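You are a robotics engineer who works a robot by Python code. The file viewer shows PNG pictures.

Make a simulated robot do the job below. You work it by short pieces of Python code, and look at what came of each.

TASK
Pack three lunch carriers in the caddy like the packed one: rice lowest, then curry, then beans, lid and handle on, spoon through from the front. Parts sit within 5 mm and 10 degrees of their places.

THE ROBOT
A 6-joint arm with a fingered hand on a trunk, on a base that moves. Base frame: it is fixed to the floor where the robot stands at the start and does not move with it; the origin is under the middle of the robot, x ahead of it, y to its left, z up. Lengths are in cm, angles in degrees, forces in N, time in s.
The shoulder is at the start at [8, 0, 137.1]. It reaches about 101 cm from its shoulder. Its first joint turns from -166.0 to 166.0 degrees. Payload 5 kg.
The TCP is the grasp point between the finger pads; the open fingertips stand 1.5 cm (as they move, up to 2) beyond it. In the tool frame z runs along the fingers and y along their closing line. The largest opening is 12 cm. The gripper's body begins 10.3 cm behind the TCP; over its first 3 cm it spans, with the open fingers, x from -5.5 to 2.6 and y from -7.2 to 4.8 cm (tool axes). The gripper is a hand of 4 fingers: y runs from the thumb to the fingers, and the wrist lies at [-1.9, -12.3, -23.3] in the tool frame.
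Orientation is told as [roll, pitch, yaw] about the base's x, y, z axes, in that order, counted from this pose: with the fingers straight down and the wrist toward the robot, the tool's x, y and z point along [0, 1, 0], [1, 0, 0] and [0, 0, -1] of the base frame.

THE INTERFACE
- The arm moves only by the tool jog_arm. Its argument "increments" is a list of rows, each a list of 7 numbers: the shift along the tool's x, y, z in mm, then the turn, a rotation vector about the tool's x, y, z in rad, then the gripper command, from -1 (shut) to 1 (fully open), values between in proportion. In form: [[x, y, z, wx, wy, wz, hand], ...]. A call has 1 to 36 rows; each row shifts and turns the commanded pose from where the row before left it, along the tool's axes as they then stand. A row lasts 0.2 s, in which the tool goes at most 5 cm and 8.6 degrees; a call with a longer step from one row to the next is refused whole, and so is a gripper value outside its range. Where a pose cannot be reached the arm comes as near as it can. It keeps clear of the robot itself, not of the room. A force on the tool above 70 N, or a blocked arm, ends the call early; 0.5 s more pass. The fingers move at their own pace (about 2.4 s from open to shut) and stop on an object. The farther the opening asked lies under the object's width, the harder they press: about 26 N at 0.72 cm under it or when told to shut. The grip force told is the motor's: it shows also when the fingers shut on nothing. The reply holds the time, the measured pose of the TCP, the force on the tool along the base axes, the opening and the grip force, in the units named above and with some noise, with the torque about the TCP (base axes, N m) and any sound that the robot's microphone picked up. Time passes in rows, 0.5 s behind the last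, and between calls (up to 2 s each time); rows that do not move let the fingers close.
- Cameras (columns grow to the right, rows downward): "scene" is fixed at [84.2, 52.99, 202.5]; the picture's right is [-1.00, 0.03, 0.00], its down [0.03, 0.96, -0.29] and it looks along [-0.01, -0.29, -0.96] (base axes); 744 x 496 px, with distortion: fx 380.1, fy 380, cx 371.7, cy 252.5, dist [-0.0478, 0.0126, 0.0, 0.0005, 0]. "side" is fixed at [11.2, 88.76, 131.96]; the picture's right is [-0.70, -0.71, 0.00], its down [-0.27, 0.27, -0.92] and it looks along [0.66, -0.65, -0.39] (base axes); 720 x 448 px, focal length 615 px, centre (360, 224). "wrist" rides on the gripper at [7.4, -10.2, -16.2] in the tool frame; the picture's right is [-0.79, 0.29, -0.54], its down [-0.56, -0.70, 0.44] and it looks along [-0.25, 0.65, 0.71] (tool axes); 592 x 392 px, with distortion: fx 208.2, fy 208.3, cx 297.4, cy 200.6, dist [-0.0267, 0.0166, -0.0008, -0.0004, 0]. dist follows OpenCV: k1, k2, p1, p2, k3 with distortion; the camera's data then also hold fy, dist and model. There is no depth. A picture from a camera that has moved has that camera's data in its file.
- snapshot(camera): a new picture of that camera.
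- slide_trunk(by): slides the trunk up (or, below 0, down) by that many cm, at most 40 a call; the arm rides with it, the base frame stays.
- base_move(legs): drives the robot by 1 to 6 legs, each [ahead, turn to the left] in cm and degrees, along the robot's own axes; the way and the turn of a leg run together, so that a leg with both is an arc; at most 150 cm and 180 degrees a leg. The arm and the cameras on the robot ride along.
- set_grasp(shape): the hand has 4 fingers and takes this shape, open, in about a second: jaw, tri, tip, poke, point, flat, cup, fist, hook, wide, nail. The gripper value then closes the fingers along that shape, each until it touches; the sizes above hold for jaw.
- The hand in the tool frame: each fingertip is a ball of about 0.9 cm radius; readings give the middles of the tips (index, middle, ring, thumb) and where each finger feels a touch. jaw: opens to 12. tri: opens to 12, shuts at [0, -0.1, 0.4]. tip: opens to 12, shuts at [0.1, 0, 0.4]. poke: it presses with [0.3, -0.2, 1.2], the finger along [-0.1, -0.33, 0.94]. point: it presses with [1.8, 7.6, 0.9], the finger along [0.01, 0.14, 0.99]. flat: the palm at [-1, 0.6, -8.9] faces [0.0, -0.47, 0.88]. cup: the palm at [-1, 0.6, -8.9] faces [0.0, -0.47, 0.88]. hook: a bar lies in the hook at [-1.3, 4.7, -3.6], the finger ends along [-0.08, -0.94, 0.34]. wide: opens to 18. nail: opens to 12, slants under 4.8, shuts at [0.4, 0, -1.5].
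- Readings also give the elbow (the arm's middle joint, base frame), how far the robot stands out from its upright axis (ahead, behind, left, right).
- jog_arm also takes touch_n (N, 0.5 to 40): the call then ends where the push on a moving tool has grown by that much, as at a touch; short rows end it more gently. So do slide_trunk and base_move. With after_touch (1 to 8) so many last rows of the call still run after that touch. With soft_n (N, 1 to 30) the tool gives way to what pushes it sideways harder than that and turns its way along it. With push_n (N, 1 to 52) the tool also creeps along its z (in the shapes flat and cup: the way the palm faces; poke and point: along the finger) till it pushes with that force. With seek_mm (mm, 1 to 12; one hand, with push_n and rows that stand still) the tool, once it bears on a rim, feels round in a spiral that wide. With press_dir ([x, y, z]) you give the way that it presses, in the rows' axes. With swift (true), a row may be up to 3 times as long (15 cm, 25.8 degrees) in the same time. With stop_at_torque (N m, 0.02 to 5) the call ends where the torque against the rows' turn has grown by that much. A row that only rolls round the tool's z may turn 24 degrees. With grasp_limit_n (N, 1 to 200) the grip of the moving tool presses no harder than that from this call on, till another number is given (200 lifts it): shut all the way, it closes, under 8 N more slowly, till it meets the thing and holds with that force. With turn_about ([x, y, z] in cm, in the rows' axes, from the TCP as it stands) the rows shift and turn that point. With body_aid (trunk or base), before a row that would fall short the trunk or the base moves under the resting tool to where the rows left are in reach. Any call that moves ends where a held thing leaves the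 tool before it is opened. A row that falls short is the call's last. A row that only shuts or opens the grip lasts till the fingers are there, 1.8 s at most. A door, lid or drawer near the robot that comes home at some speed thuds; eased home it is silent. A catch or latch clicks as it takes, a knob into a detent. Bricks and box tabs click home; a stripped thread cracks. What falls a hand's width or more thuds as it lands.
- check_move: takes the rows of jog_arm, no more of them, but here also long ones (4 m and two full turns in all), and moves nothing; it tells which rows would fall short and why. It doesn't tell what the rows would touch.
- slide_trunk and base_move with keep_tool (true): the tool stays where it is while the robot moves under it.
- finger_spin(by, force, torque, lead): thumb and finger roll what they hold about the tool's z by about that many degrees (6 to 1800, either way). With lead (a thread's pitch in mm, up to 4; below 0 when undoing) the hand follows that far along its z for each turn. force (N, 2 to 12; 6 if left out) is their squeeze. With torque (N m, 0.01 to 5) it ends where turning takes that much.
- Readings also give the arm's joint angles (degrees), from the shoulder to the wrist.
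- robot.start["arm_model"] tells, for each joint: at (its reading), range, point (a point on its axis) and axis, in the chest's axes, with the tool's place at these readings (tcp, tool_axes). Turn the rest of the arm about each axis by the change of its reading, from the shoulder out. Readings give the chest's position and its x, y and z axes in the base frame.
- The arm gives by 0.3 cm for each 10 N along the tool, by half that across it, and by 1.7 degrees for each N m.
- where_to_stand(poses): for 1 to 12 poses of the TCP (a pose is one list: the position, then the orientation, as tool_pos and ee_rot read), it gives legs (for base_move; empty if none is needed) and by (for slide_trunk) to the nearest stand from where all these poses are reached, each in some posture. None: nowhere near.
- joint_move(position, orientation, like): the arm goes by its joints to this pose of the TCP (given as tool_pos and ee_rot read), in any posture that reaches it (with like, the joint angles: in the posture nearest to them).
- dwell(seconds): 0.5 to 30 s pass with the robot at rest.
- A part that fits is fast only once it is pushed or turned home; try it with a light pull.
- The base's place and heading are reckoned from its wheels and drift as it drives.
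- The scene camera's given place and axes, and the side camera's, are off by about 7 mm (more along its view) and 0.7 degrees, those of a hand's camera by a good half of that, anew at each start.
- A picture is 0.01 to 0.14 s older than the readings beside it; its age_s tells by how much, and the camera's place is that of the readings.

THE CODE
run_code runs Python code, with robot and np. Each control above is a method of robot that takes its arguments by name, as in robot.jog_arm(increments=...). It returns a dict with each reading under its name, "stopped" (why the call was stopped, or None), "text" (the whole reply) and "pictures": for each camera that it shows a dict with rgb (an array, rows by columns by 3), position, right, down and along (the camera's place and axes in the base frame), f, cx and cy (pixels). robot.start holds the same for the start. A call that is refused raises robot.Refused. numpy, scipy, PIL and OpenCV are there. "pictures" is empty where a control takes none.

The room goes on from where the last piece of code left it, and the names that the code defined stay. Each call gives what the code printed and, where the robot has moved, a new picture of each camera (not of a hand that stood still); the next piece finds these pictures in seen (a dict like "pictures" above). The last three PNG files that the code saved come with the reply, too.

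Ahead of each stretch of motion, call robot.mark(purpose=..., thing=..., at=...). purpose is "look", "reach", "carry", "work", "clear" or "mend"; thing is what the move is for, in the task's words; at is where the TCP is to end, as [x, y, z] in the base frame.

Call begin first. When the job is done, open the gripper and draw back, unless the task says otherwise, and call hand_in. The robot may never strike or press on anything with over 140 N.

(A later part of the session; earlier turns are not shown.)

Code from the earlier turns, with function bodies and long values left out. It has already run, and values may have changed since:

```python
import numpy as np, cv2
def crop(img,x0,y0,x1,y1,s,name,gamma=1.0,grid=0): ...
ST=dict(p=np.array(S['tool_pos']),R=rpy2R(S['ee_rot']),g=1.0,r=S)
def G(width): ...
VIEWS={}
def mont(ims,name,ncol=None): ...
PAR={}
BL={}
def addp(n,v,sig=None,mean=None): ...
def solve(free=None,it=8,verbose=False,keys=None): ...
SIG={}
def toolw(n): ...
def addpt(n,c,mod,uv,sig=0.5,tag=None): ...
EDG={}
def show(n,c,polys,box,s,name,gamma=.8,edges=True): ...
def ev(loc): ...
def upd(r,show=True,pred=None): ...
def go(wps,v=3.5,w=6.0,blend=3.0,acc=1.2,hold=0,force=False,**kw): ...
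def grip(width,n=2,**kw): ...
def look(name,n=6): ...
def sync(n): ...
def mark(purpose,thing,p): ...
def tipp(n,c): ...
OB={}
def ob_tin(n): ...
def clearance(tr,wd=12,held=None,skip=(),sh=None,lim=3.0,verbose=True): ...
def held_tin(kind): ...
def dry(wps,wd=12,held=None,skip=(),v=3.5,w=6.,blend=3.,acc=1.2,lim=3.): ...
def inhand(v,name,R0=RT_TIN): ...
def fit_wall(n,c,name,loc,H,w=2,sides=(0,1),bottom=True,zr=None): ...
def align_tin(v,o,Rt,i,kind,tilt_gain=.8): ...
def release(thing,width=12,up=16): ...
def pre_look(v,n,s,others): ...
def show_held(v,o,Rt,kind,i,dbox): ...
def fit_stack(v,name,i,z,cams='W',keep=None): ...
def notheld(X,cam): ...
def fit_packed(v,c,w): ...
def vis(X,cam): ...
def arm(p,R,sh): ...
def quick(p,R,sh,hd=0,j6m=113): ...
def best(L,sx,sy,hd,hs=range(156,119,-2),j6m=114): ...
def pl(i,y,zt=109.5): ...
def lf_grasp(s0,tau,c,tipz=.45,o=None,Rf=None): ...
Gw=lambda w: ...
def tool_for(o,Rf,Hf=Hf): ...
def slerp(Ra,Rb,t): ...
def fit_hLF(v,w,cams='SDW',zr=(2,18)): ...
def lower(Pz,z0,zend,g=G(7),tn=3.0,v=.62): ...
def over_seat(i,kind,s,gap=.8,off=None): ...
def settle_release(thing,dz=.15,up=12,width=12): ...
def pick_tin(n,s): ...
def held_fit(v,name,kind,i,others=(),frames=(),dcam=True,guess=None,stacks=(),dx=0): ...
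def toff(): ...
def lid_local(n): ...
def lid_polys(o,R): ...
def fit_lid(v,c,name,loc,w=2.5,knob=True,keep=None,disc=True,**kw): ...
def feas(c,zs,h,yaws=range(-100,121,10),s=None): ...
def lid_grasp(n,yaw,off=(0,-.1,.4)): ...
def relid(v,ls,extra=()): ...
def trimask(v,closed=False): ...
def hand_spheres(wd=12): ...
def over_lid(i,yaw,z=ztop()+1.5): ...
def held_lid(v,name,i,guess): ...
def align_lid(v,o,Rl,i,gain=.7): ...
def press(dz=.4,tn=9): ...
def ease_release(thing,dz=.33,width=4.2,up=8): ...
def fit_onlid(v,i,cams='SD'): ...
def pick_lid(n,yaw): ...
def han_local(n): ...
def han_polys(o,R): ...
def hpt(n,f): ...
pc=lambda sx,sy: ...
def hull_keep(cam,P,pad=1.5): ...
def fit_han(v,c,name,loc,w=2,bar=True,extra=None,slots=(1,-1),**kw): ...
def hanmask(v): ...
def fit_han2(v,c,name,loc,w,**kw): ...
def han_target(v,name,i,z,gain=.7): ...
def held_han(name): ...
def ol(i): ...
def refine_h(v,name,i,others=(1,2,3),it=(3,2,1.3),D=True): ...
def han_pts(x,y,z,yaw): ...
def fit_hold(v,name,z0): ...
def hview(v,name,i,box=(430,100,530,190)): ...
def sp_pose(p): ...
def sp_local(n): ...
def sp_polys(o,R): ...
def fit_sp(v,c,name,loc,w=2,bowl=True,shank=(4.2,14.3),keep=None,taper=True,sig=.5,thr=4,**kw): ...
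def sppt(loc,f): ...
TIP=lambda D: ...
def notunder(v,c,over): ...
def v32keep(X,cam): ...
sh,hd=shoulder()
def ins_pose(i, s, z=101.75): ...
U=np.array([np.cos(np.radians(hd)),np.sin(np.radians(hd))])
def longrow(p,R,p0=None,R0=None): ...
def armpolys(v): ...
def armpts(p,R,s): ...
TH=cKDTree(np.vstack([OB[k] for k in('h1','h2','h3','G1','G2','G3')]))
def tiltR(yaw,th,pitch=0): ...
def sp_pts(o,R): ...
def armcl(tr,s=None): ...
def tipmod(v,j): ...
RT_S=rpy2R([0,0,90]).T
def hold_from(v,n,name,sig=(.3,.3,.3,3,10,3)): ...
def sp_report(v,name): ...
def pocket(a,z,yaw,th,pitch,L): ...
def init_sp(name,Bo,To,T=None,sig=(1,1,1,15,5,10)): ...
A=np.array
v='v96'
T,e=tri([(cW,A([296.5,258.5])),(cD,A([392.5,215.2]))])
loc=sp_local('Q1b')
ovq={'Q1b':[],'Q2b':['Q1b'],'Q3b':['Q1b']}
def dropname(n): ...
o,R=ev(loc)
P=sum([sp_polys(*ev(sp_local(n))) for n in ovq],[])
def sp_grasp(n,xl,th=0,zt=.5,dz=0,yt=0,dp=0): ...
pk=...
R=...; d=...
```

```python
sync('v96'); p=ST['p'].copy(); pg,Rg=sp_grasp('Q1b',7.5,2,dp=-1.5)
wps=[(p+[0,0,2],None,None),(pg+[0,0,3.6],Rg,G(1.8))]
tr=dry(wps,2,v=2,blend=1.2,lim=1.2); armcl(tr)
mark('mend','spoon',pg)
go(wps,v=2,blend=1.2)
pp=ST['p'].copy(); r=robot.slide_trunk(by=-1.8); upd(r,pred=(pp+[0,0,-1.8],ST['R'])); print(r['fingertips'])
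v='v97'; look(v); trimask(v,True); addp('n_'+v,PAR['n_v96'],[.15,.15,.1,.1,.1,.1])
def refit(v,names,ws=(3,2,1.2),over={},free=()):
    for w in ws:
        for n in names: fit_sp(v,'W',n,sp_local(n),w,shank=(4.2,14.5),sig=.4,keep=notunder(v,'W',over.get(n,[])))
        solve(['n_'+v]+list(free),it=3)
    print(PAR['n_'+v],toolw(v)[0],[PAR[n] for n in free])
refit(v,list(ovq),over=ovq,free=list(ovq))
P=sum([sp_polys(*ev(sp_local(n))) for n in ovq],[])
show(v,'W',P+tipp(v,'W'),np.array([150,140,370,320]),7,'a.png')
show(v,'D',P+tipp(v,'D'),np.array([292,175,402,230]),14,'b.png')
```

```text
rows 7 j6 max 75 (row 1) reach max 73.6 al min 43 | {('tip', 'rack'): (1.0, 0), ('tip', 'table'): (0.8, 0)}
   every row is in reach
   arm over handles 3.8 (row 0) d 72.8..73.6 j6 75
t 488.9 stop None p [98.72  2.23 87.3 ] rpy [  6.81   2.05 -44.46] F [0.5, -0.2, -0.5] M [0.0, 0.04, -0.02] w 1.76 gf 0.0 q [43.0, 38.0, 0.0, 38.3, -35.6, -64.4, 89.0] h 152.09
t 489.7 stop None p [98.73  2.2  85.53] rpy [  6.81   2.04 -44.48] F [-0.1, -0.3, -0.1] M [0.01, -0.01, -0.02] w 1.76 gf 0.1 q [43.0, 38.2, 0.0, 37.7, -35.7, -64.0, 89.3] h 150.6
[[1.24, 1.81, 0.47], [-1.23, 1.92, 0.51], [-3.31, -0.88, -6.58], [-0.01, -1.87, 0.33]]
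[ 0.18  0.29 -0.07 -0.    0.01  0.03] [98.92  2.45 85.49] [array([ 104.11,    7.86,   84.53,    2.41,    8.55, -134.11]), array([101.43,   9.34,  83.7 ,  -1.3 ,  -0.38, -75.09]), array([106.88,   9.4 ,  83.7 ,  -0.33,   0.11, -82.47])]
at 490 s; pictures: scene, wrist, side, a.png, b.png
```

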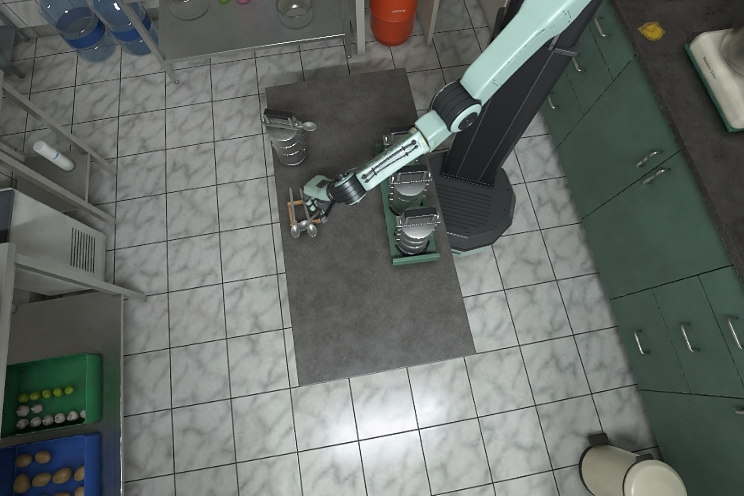

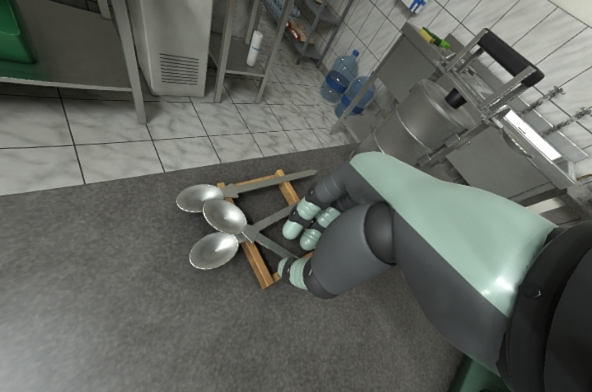

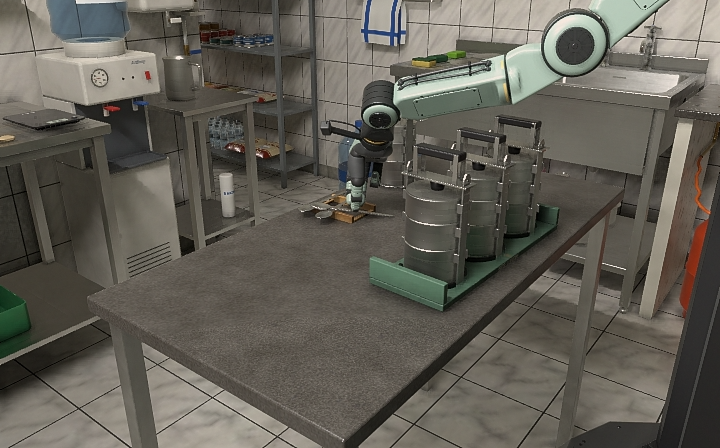

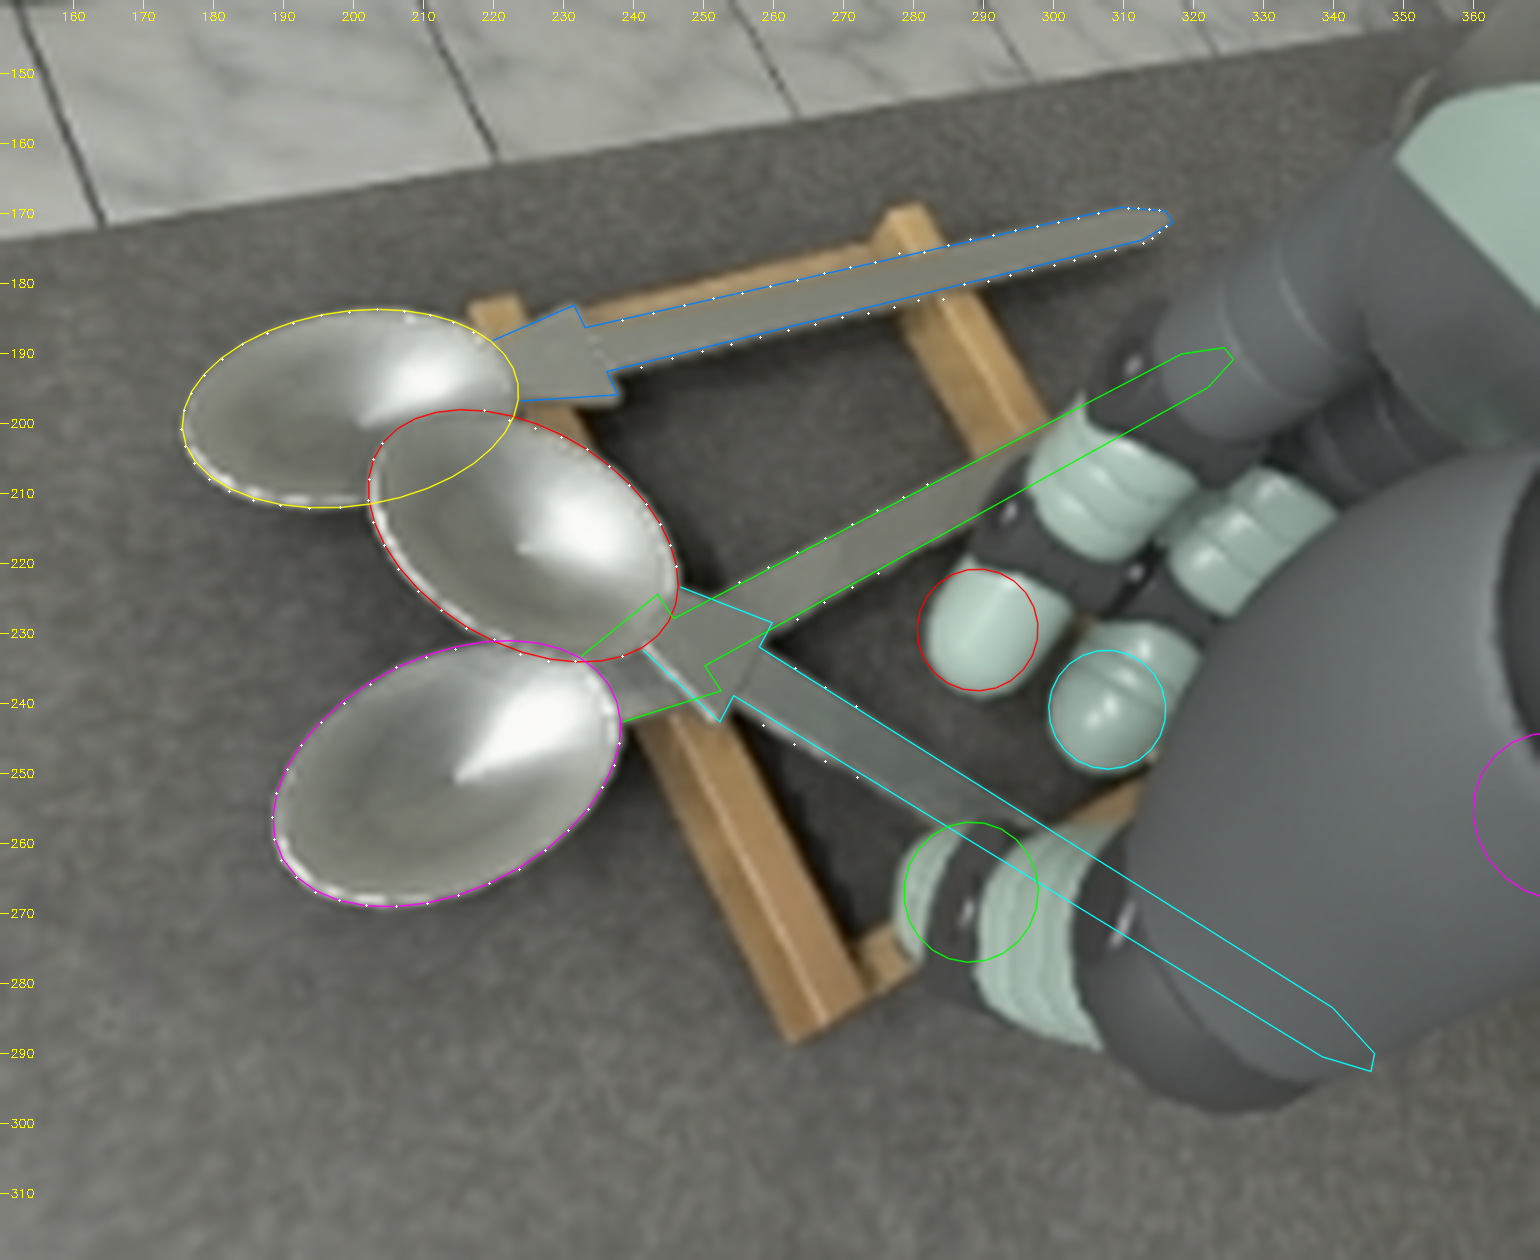

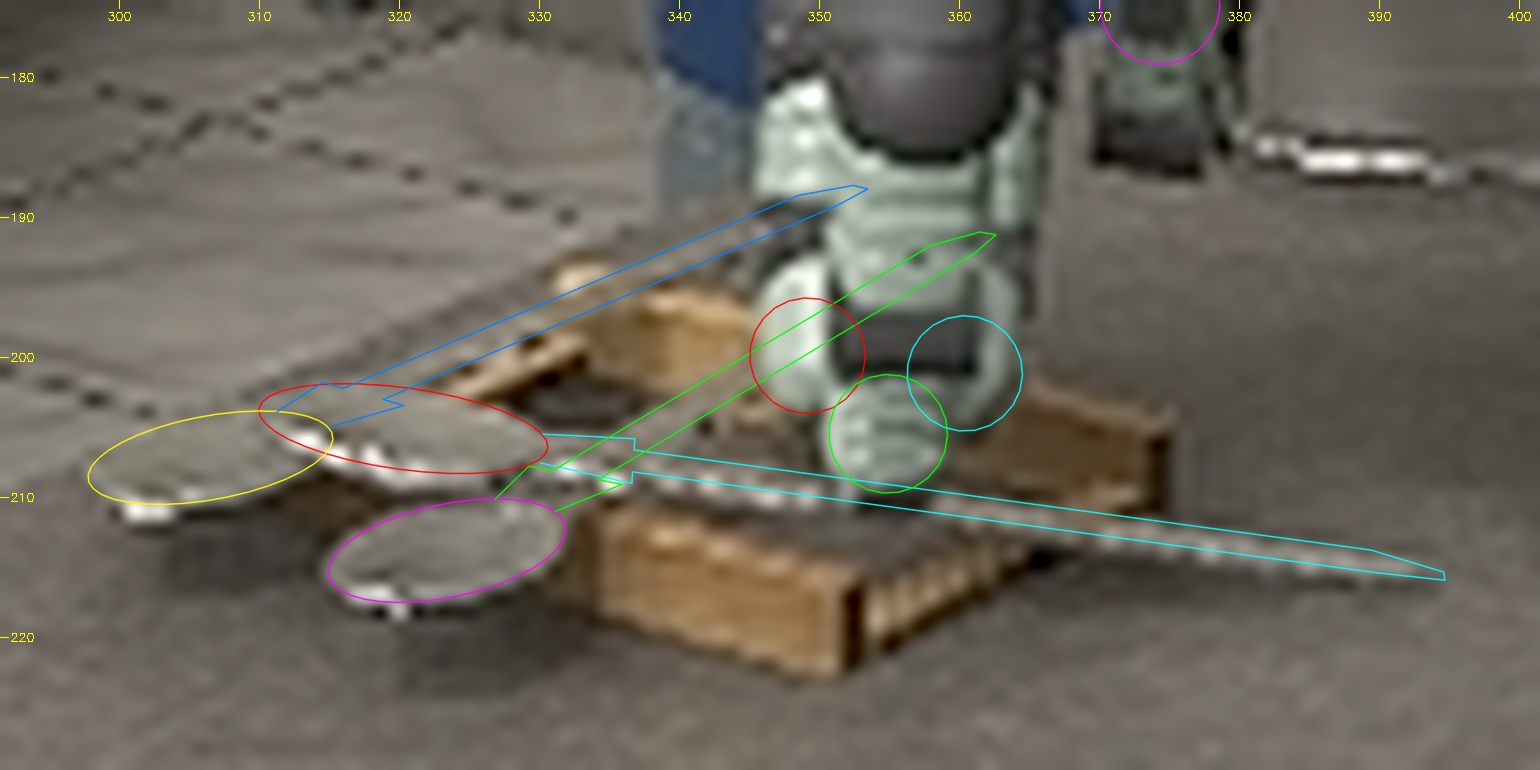

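```python
sync(v); pg,Rg=sp_grasp('Q1b',7.45,1.5,dp=-1.,zt=.5,yt=-.08); print(ST['p'],pg); armcl([(pg,Rg)])
go([(pg,Rg,None)],v=.5,hold=1,touch_n=1.5)
r=grip(0,4,grasp_limit_n=5)
v='v98'; look(v); trimask(v,True); addp('n_'+v,PAR['n_v97'],[.1,.1,.1,.1,.1,.1]); refit(v,['Q2b','Q3b'],over=ovq)
hold_from(v,'Q1b','hS0'); dropname('hS0'); loc=inhand(v,'hS0',RT_S)
def fit_held(v,name,shank=(4.2,6.),D=(9.5,15),ws=(3,2,1.2)):
    loc=inhand(v,name,RT_S)
    for w in ws:
        fit_sp(v,'W',name,loc,w,shank=shank,taper=False,sig=.4)
        if D: fit_sp(v,'D',name,loc,1.2,bowl=False,shank=D)
        solve([name],it=3)
    return sp_report(v,name)
o,R=fit_held(v,'hS0')
P=sum([sp_polys(*ev(sp_local(n))) for n in ('Q2b','Q3b')],[])+sp_polys(o,R)
show(v,'W',P+tipp(v,'W'),np.array([150,140,370,320]),7,'a.png')
show(v,'D',P+tipp(v,'D'),np.array([292,175,402,230]),14,'b.png')
```

```text
[98.92  2.45 85.49] [99.    2.46 83.91]
   arm over handles 2.0 (row 0) d 74.3..74.3 j6 58
t 491.4 stop stopped in row 5: the force on the tool changed by as much as was asked; the commanded pose now lies on the row's line, as far along as the tool got p [98.8   2.14 84.13] rpy [  7.63   1.73 -43.99] F [0.1, 0.7, 0.9] M [0.04, 0.02, 0.02] w 1.76 gf 0.0 q [43.1, 39.1, 0.0, 33.1, -37.2, -60.0, 92.0] h 150.6
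    touch: [-, -, -, [-0.5, -2.19, 1.55]] | stopped in row 5: the force on the tool changed by as much as was asked; the commanded pose now lies on the row's line, as far along as the tool got
t 493.1 stop None p [98.75  2.16 84.13] rpy [  7.63   1.7  -43.98] F [0.3, -0.8, 0.7] M [-0.01, -0.01, -0.02] w 0.16 gf 5.5 q [43.0, 38.8, 0.0, 33.7, -37.2, -60.3, 91.8] h 150.6
    mean force: [-0.31, -0.29, 0.57] | touch: [[1.12, 0.2, 0.76], [-1.22, 0.29, 0.61], -, [-0.03, -0.69, 0.67]]
   tips [[1.0, 0.95, 0.46], [-1.14, 1.0, 0.55], [-3.26, -0.65, -7.34], [0.01, -1.43, 0.43]]
[ 0.16  0.28 -0.02  0.04 -0.   -0.02] [98.87  2.45 84.12] []
hS0 [  7.57  -0.07   0.51 -11.02   0.71   1.04] [0.02 0.08 0.13 2.08 1.01 1.67] 
  bowl [104.09   7.93  84.62] tip [92.66 -3.41 82.24] heading -135.22 pitch(down) 8.42 roll 9.1
at 493 s; pictures: scene, wrist, side, a.png, b.png
```

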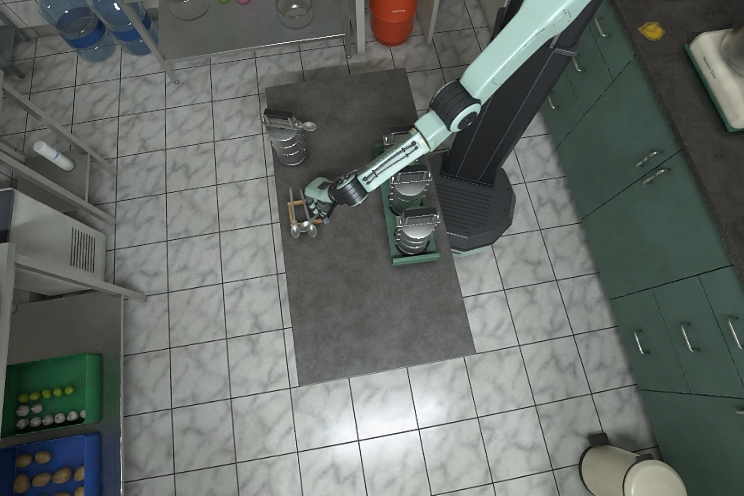

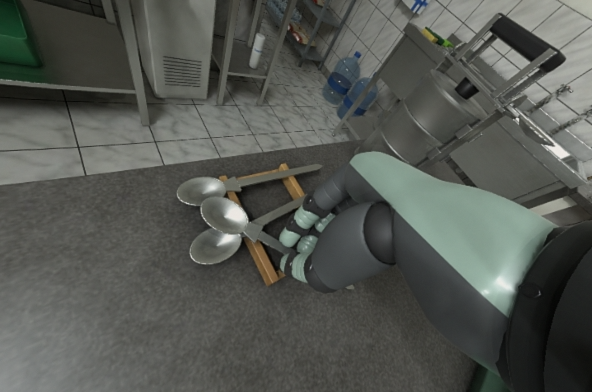

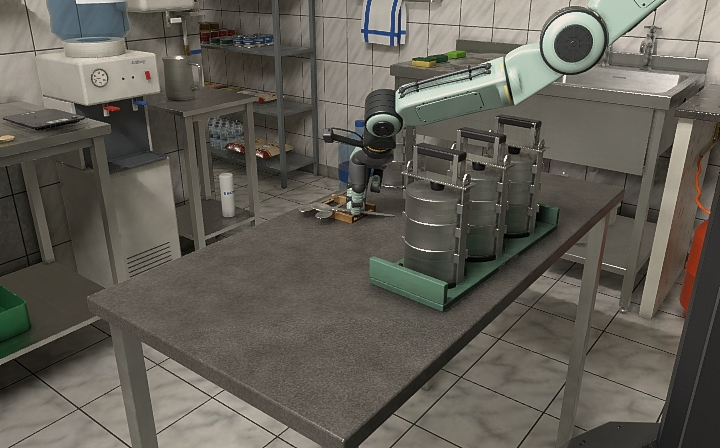

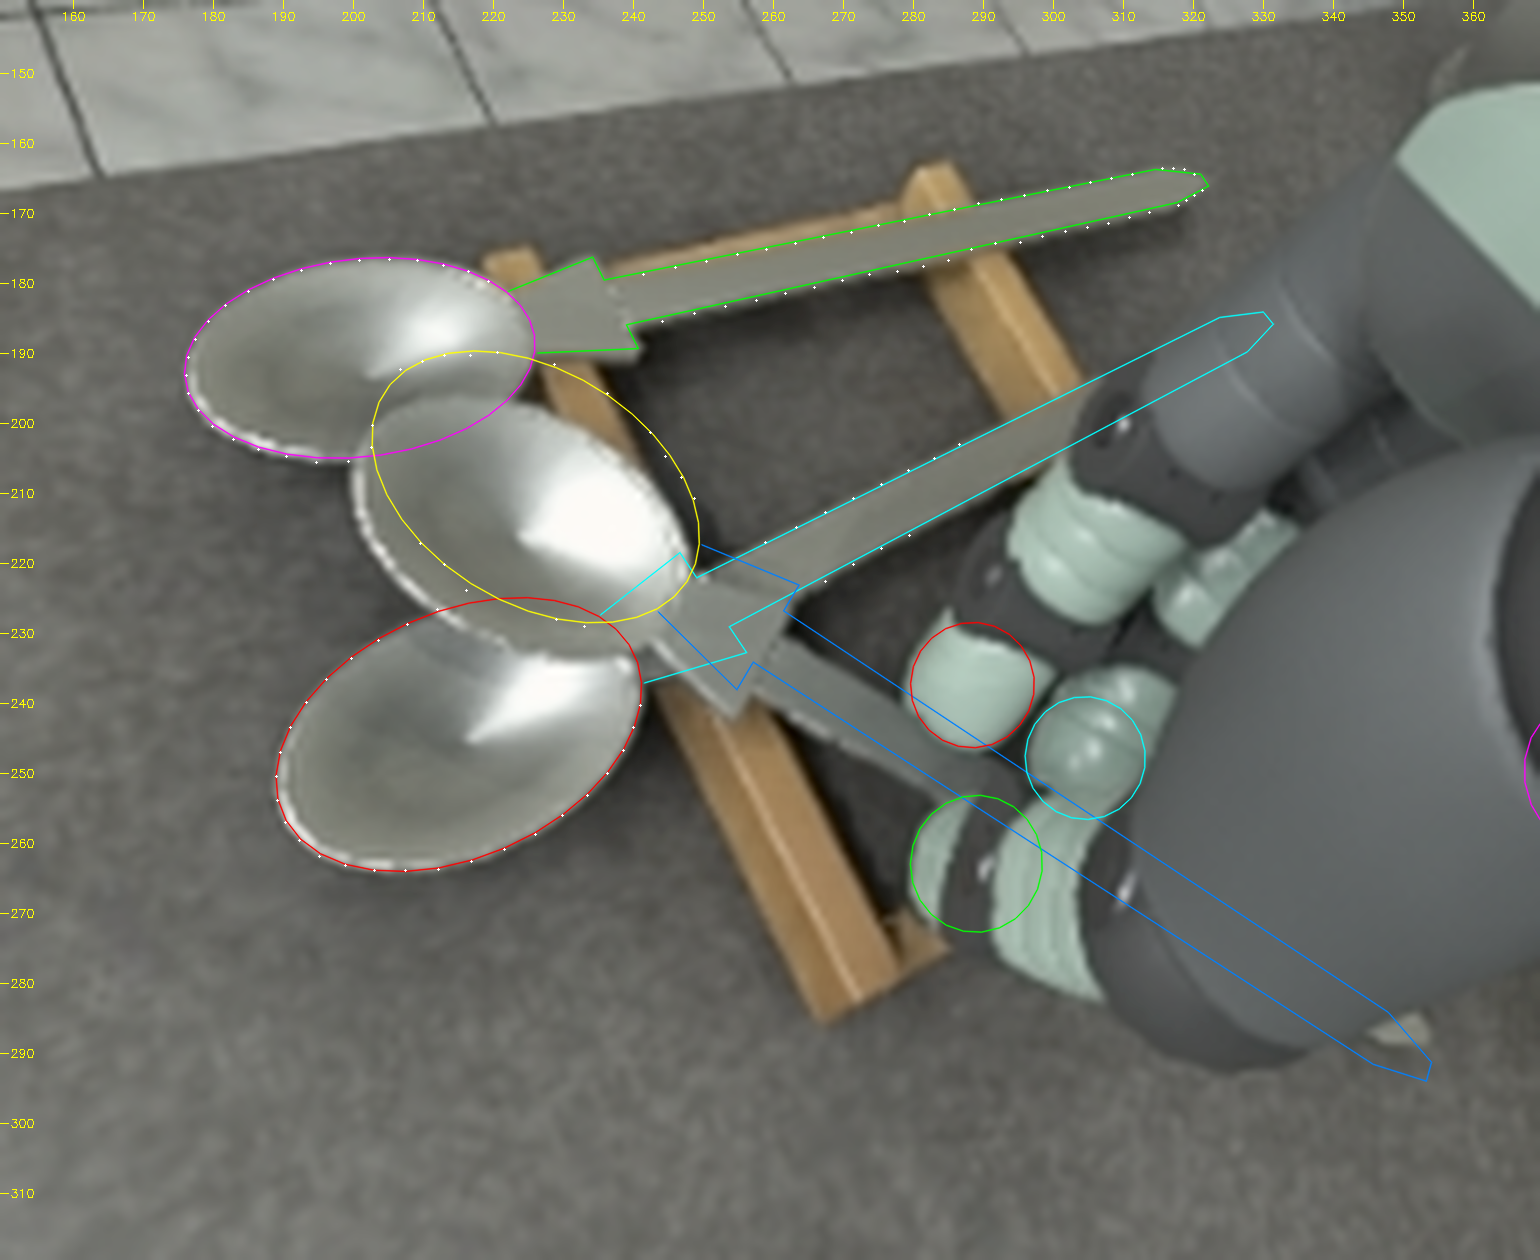

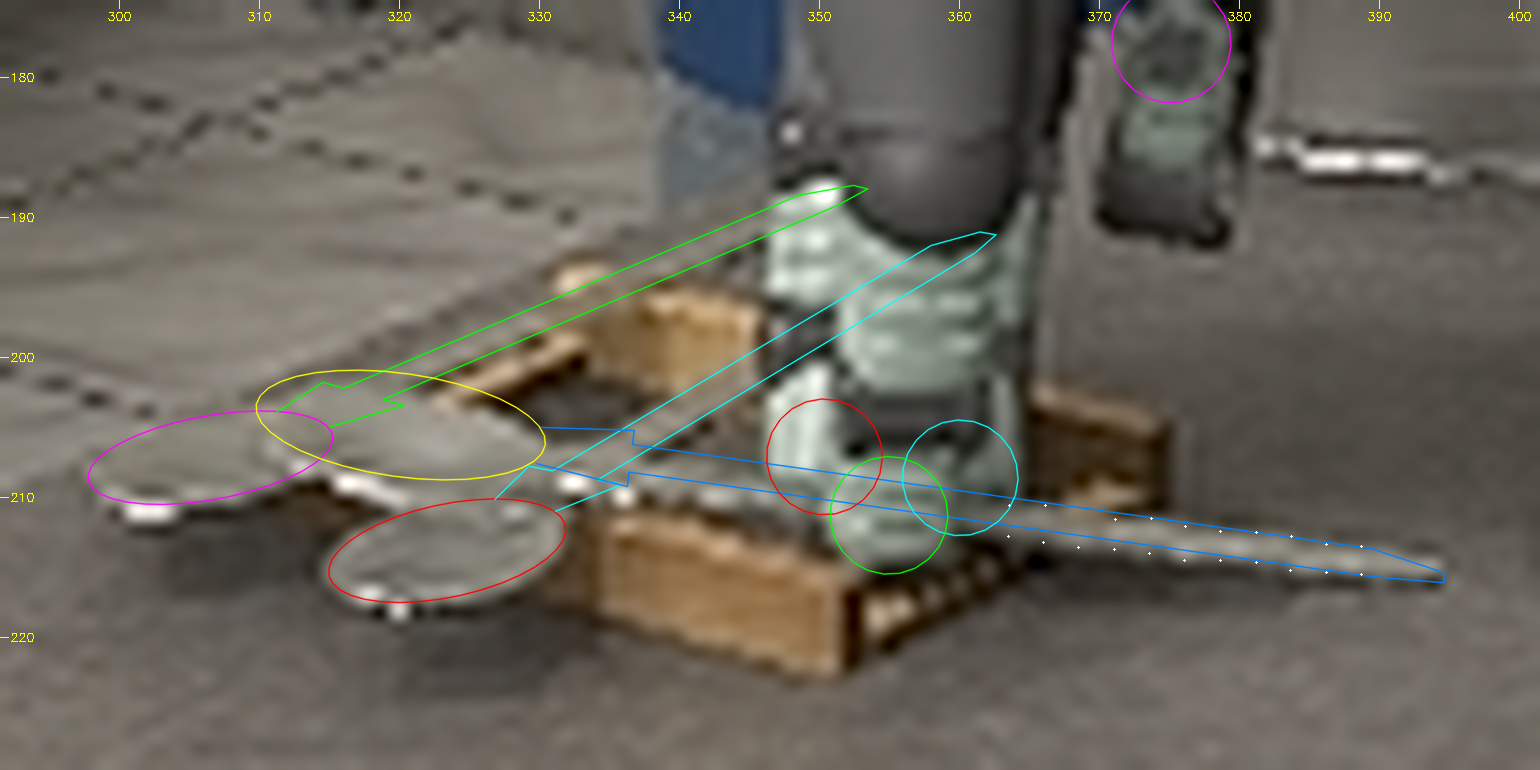

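```python
dropname('hS0'); addp('hS0',[7.5,-.6,.6,-5,.5,-3],[.3,.4,.15,10,2,3]); loc=inhand(v,'hS0',RT_S)
addpt(v,'W',sppt(loc,lambda D:[D[3],-D[4],0]),(254.5,241.8),.6,tag='sb'); addpt(v,'W',sppt(loc,TIP),(354.3,288),.8,tag='tip'); addpt(v,'W',sppt(loc,lambda D:[0,0,D[2]]),(224.5,215),1.5,tag='c')
solve(['hS0'],it=4); o,R=fit_held(v,'hS0')
a=show(v,'W',sp_polys(o,R),np.array([170,170,370,310]),7,None)
sync(v); p=ST['p'].copy()
r=go([(p+[0,0,1.6],None,None)],v=.5,hold=3); print(r['fingertips'])
v='v99'; look(v); trimask(v,True); addp('n_'+v,PAR['n_v98'],[.1,.1,.1,.1,.1,.1])
o,R=ev(inhand(v,'hS0',RT_S)); P=sum([sp_polys(*ev(sp_local(n))) for n in ('Q2b','Q3b')],[])+sp_polys(o,R)
b=show(v,'W',P,np.array([170,170,370,310]),7,None); mont([a,b],'a.png',1)
show(v,'D',P,np.array([292,175,402,230]),14,'b.png')
```

```text
hS0 [ 7.42 -0.63  0.61 -7.77  1.04 -3.05] [0.02 0.05 0.09 1.55 0.41 0.29] 
  bowl [103.59   8.23  84.52] tip [93.01 -3.9  82.09] heading -131.09 pitch(down) 8.56 roll 6.4
t 494.4 stop stopped in row 5: the held thing left the tool; the commanded pose is now the measured one p [98.82  2.12 85.21] rpy [  7.61   1.67 -43.97] F [0.4, -0.1, 1.1] M [-0.04, 0.0, 0.01] w 0.06 gf 5.2 q [43.1, 37.4, 0.0, 38.5, -36.1, -63.0, 89.4] h 150.6
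    stopped in row 5: the held thing left the tool; the commanded pose is now the measured one
[[1.1, 0.42, 0.36], [-1.01, 0.74, 0.27], [-3.28, -0.61, -7.59], [0.13, -0.83, 0.17]]
at 494 s; pictures: scene, wrist, side, a.png, b.png
```

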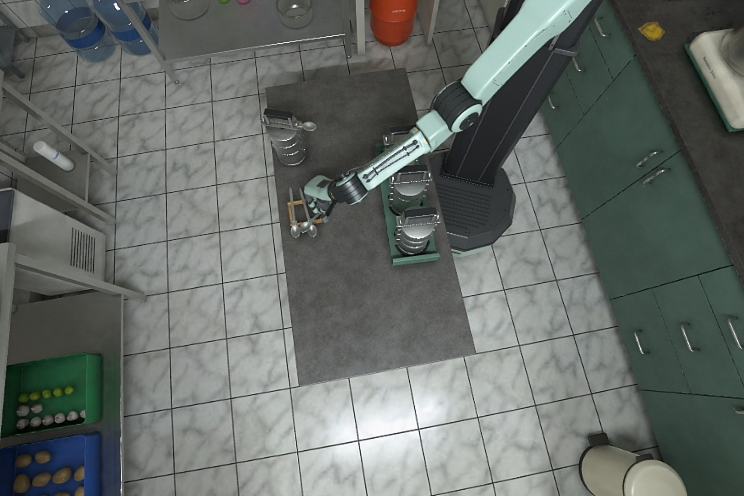

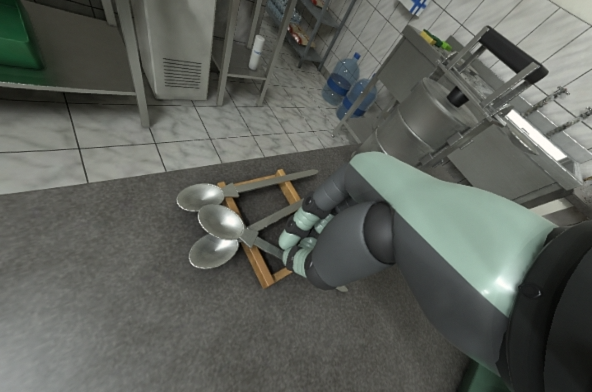

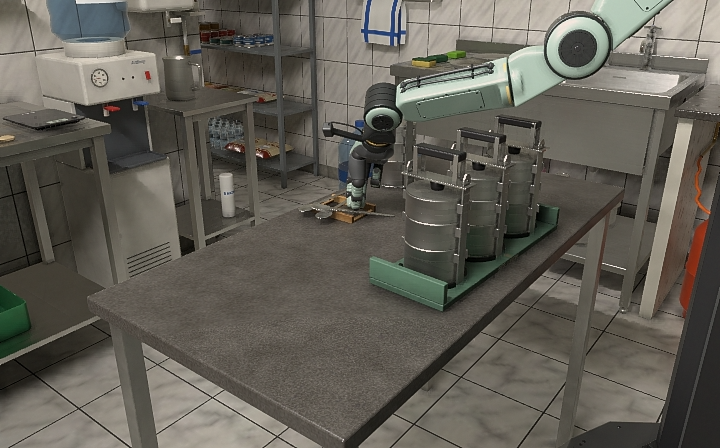

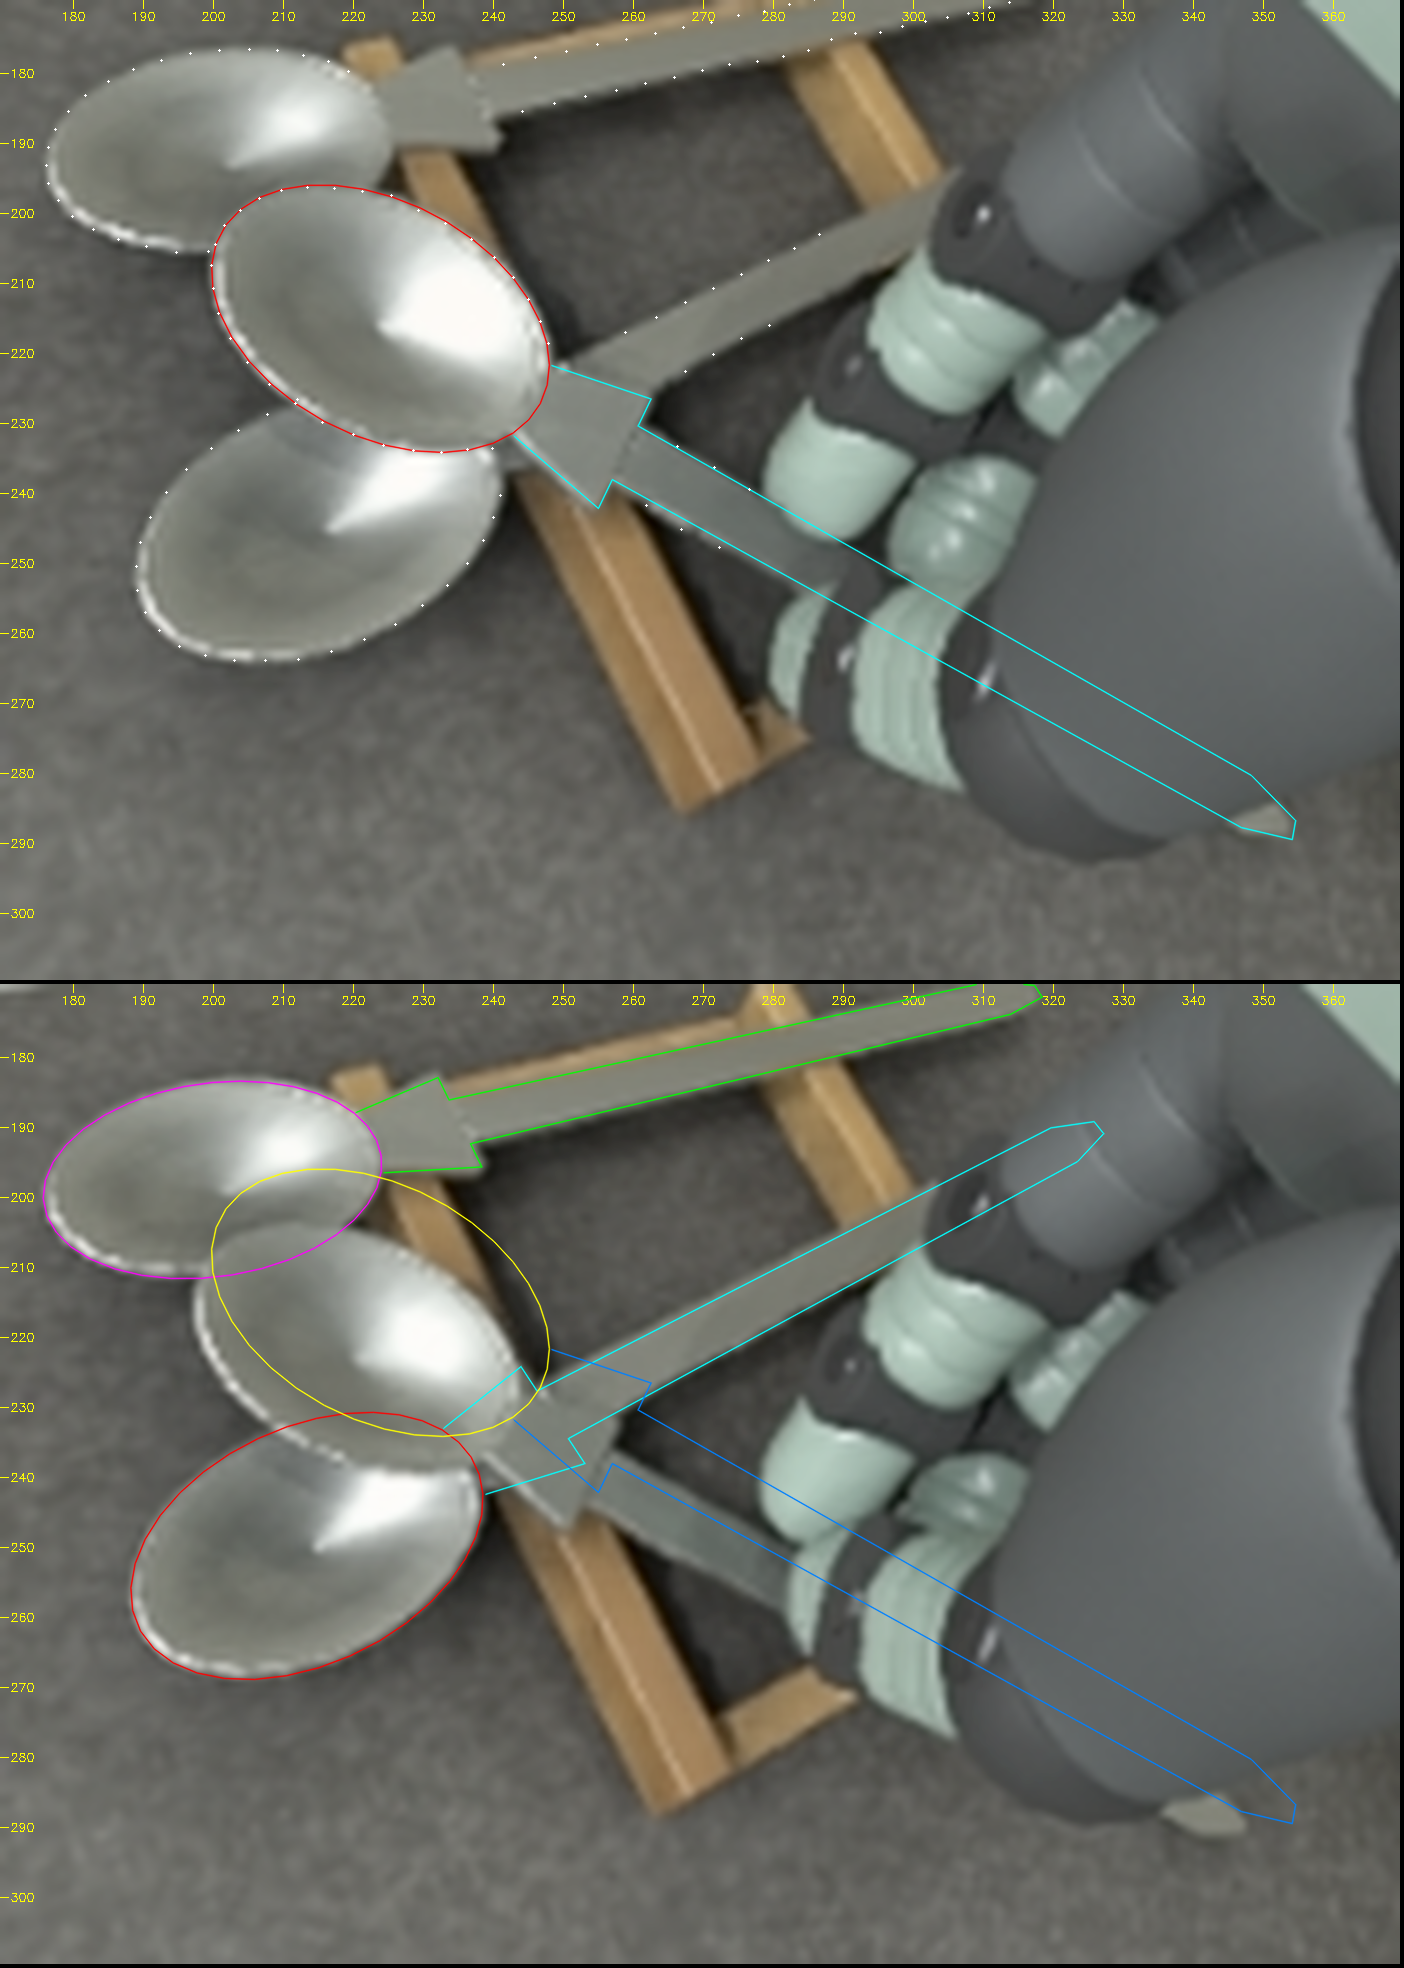

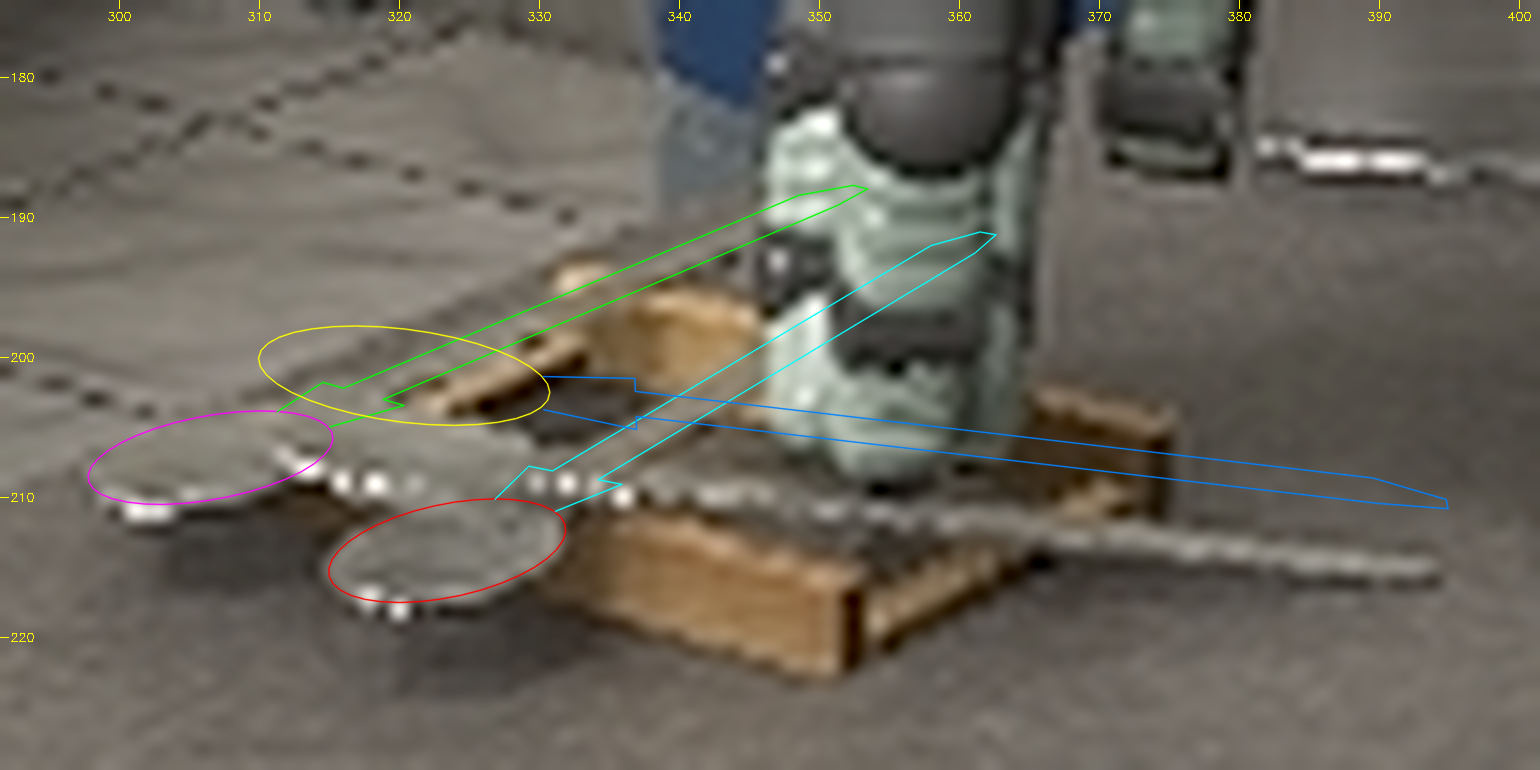

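```python
sync('v99'); p=ST['p'].copy()
mark('mend','spoon',p+[0,0,3])
go([(p+[0,0,3.2],None,None)],v=1.5)
r=robot.set_grasp(shape='nail'); ST['g']=1; upd(r); print(r['fingertips'])
r=grip(2.4,2)
print(r['text'])
v='v100'; look(v); trimask(v,True); addp('n_'+v,PAR['n_v98'],[.1,.1,.1,.1,.1,.1])
show(v,'W',tipp(v,'W'),np.array([250,180,390,310]),9,'a.png',.7)
mont([show(v,'D',tipp(v,'D'),np.array([325,160,385,225]),14,None,.7),show(v,'S',tipp(v,'S'),np.array([290,170,350,235]),14,None,.7)],'b.png')
```

```text
t 495.6 stop None p [98.71  2.18 88.54] rpy [  7.64   1.68 -44.02] F [-0.3, -0.5, -1.1] M [-0.01, 0.0, -0.04] w 0.06 gf 4.8 q [43.1, 34.8, 0.0, 48.9, -34.1, -69.4, 84.6] h 150.6
t 496.5 stop None p [98.7   2.17 88.53] rpy [  7.62   1.68 -44.03] F [0.3, 0.4, 0.7] M [0.0, 0.01, 0.01] w 11.07 gf 0.1 q [43.1, 34.8, 0.0, 48.8, -34.1, -69.4, 84.6] h 150.6
[[0.17, 6.59, 0.43], [-1.16, -0.48, -5.43], [-3.29, -0.82, -6.62], [0.11, -6.5, 0.4]]
t 499.4 stop None p [98.71  2.17 88.53] rpy [  7.62   1.68 -44.03] F [0.7, -0.3, -0.8] M [0.0, -0.02, 0.01] w 2.46 gf 0.0 q [43.1, 34.8, 0.0, 48.8, -34.1, -69.4, 84.6] h 150.6
    mean force: [0.03, 0.0, -0.02]
   tips [[0.42, 2.1, -1.51], [-1.17, -0.37, -5.54], [-3.26, -0.76, -6.53], [0.28, -2.13, -1.71]]
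time: 499.4
tool_pos: [98.7, 0.47, 88.61]
ee_rot: [7.6, 1.7, -45.7]
ft_force: [0.7, -0.3, -0.8]
mean force: [0.03, 0.0, -0.02]
moment: [0.0, -0.02, 0.01]
gripper_width: 2.46
gripper_force: 0.0
shape: nail
fingertips: [[0.42, 2.1, -1.51], [-1.17, -0.37, -5.54], [-3.26, -0.76, -6.53], [0.28, -2.13, -1.71]]
joint angles: [43.1, 34.8, 0.0, 48.8, -34.1, -69.4, 84.6]
elbow: [57.64, -10.46, 119.31]
joints allow a turn about the tool's z of: [20.0, -120.0]
trunk travel left (down, up): [-78.4, 5.6]
robot x, y, heading: [31.78, -30.31, 71.1]
stands out: [62.3, 29.6, 33.8, 60.4]
chest position: [31.65, -30.58, 150.6]
chest axes: [[0.323, 0.9464, -0.0001], [-0.9464, 0.323, 0.0002], [0.0002, 0.0, 1.0]]
at 499 s; pictures: scene, wrist, side, a.png, b.png
```

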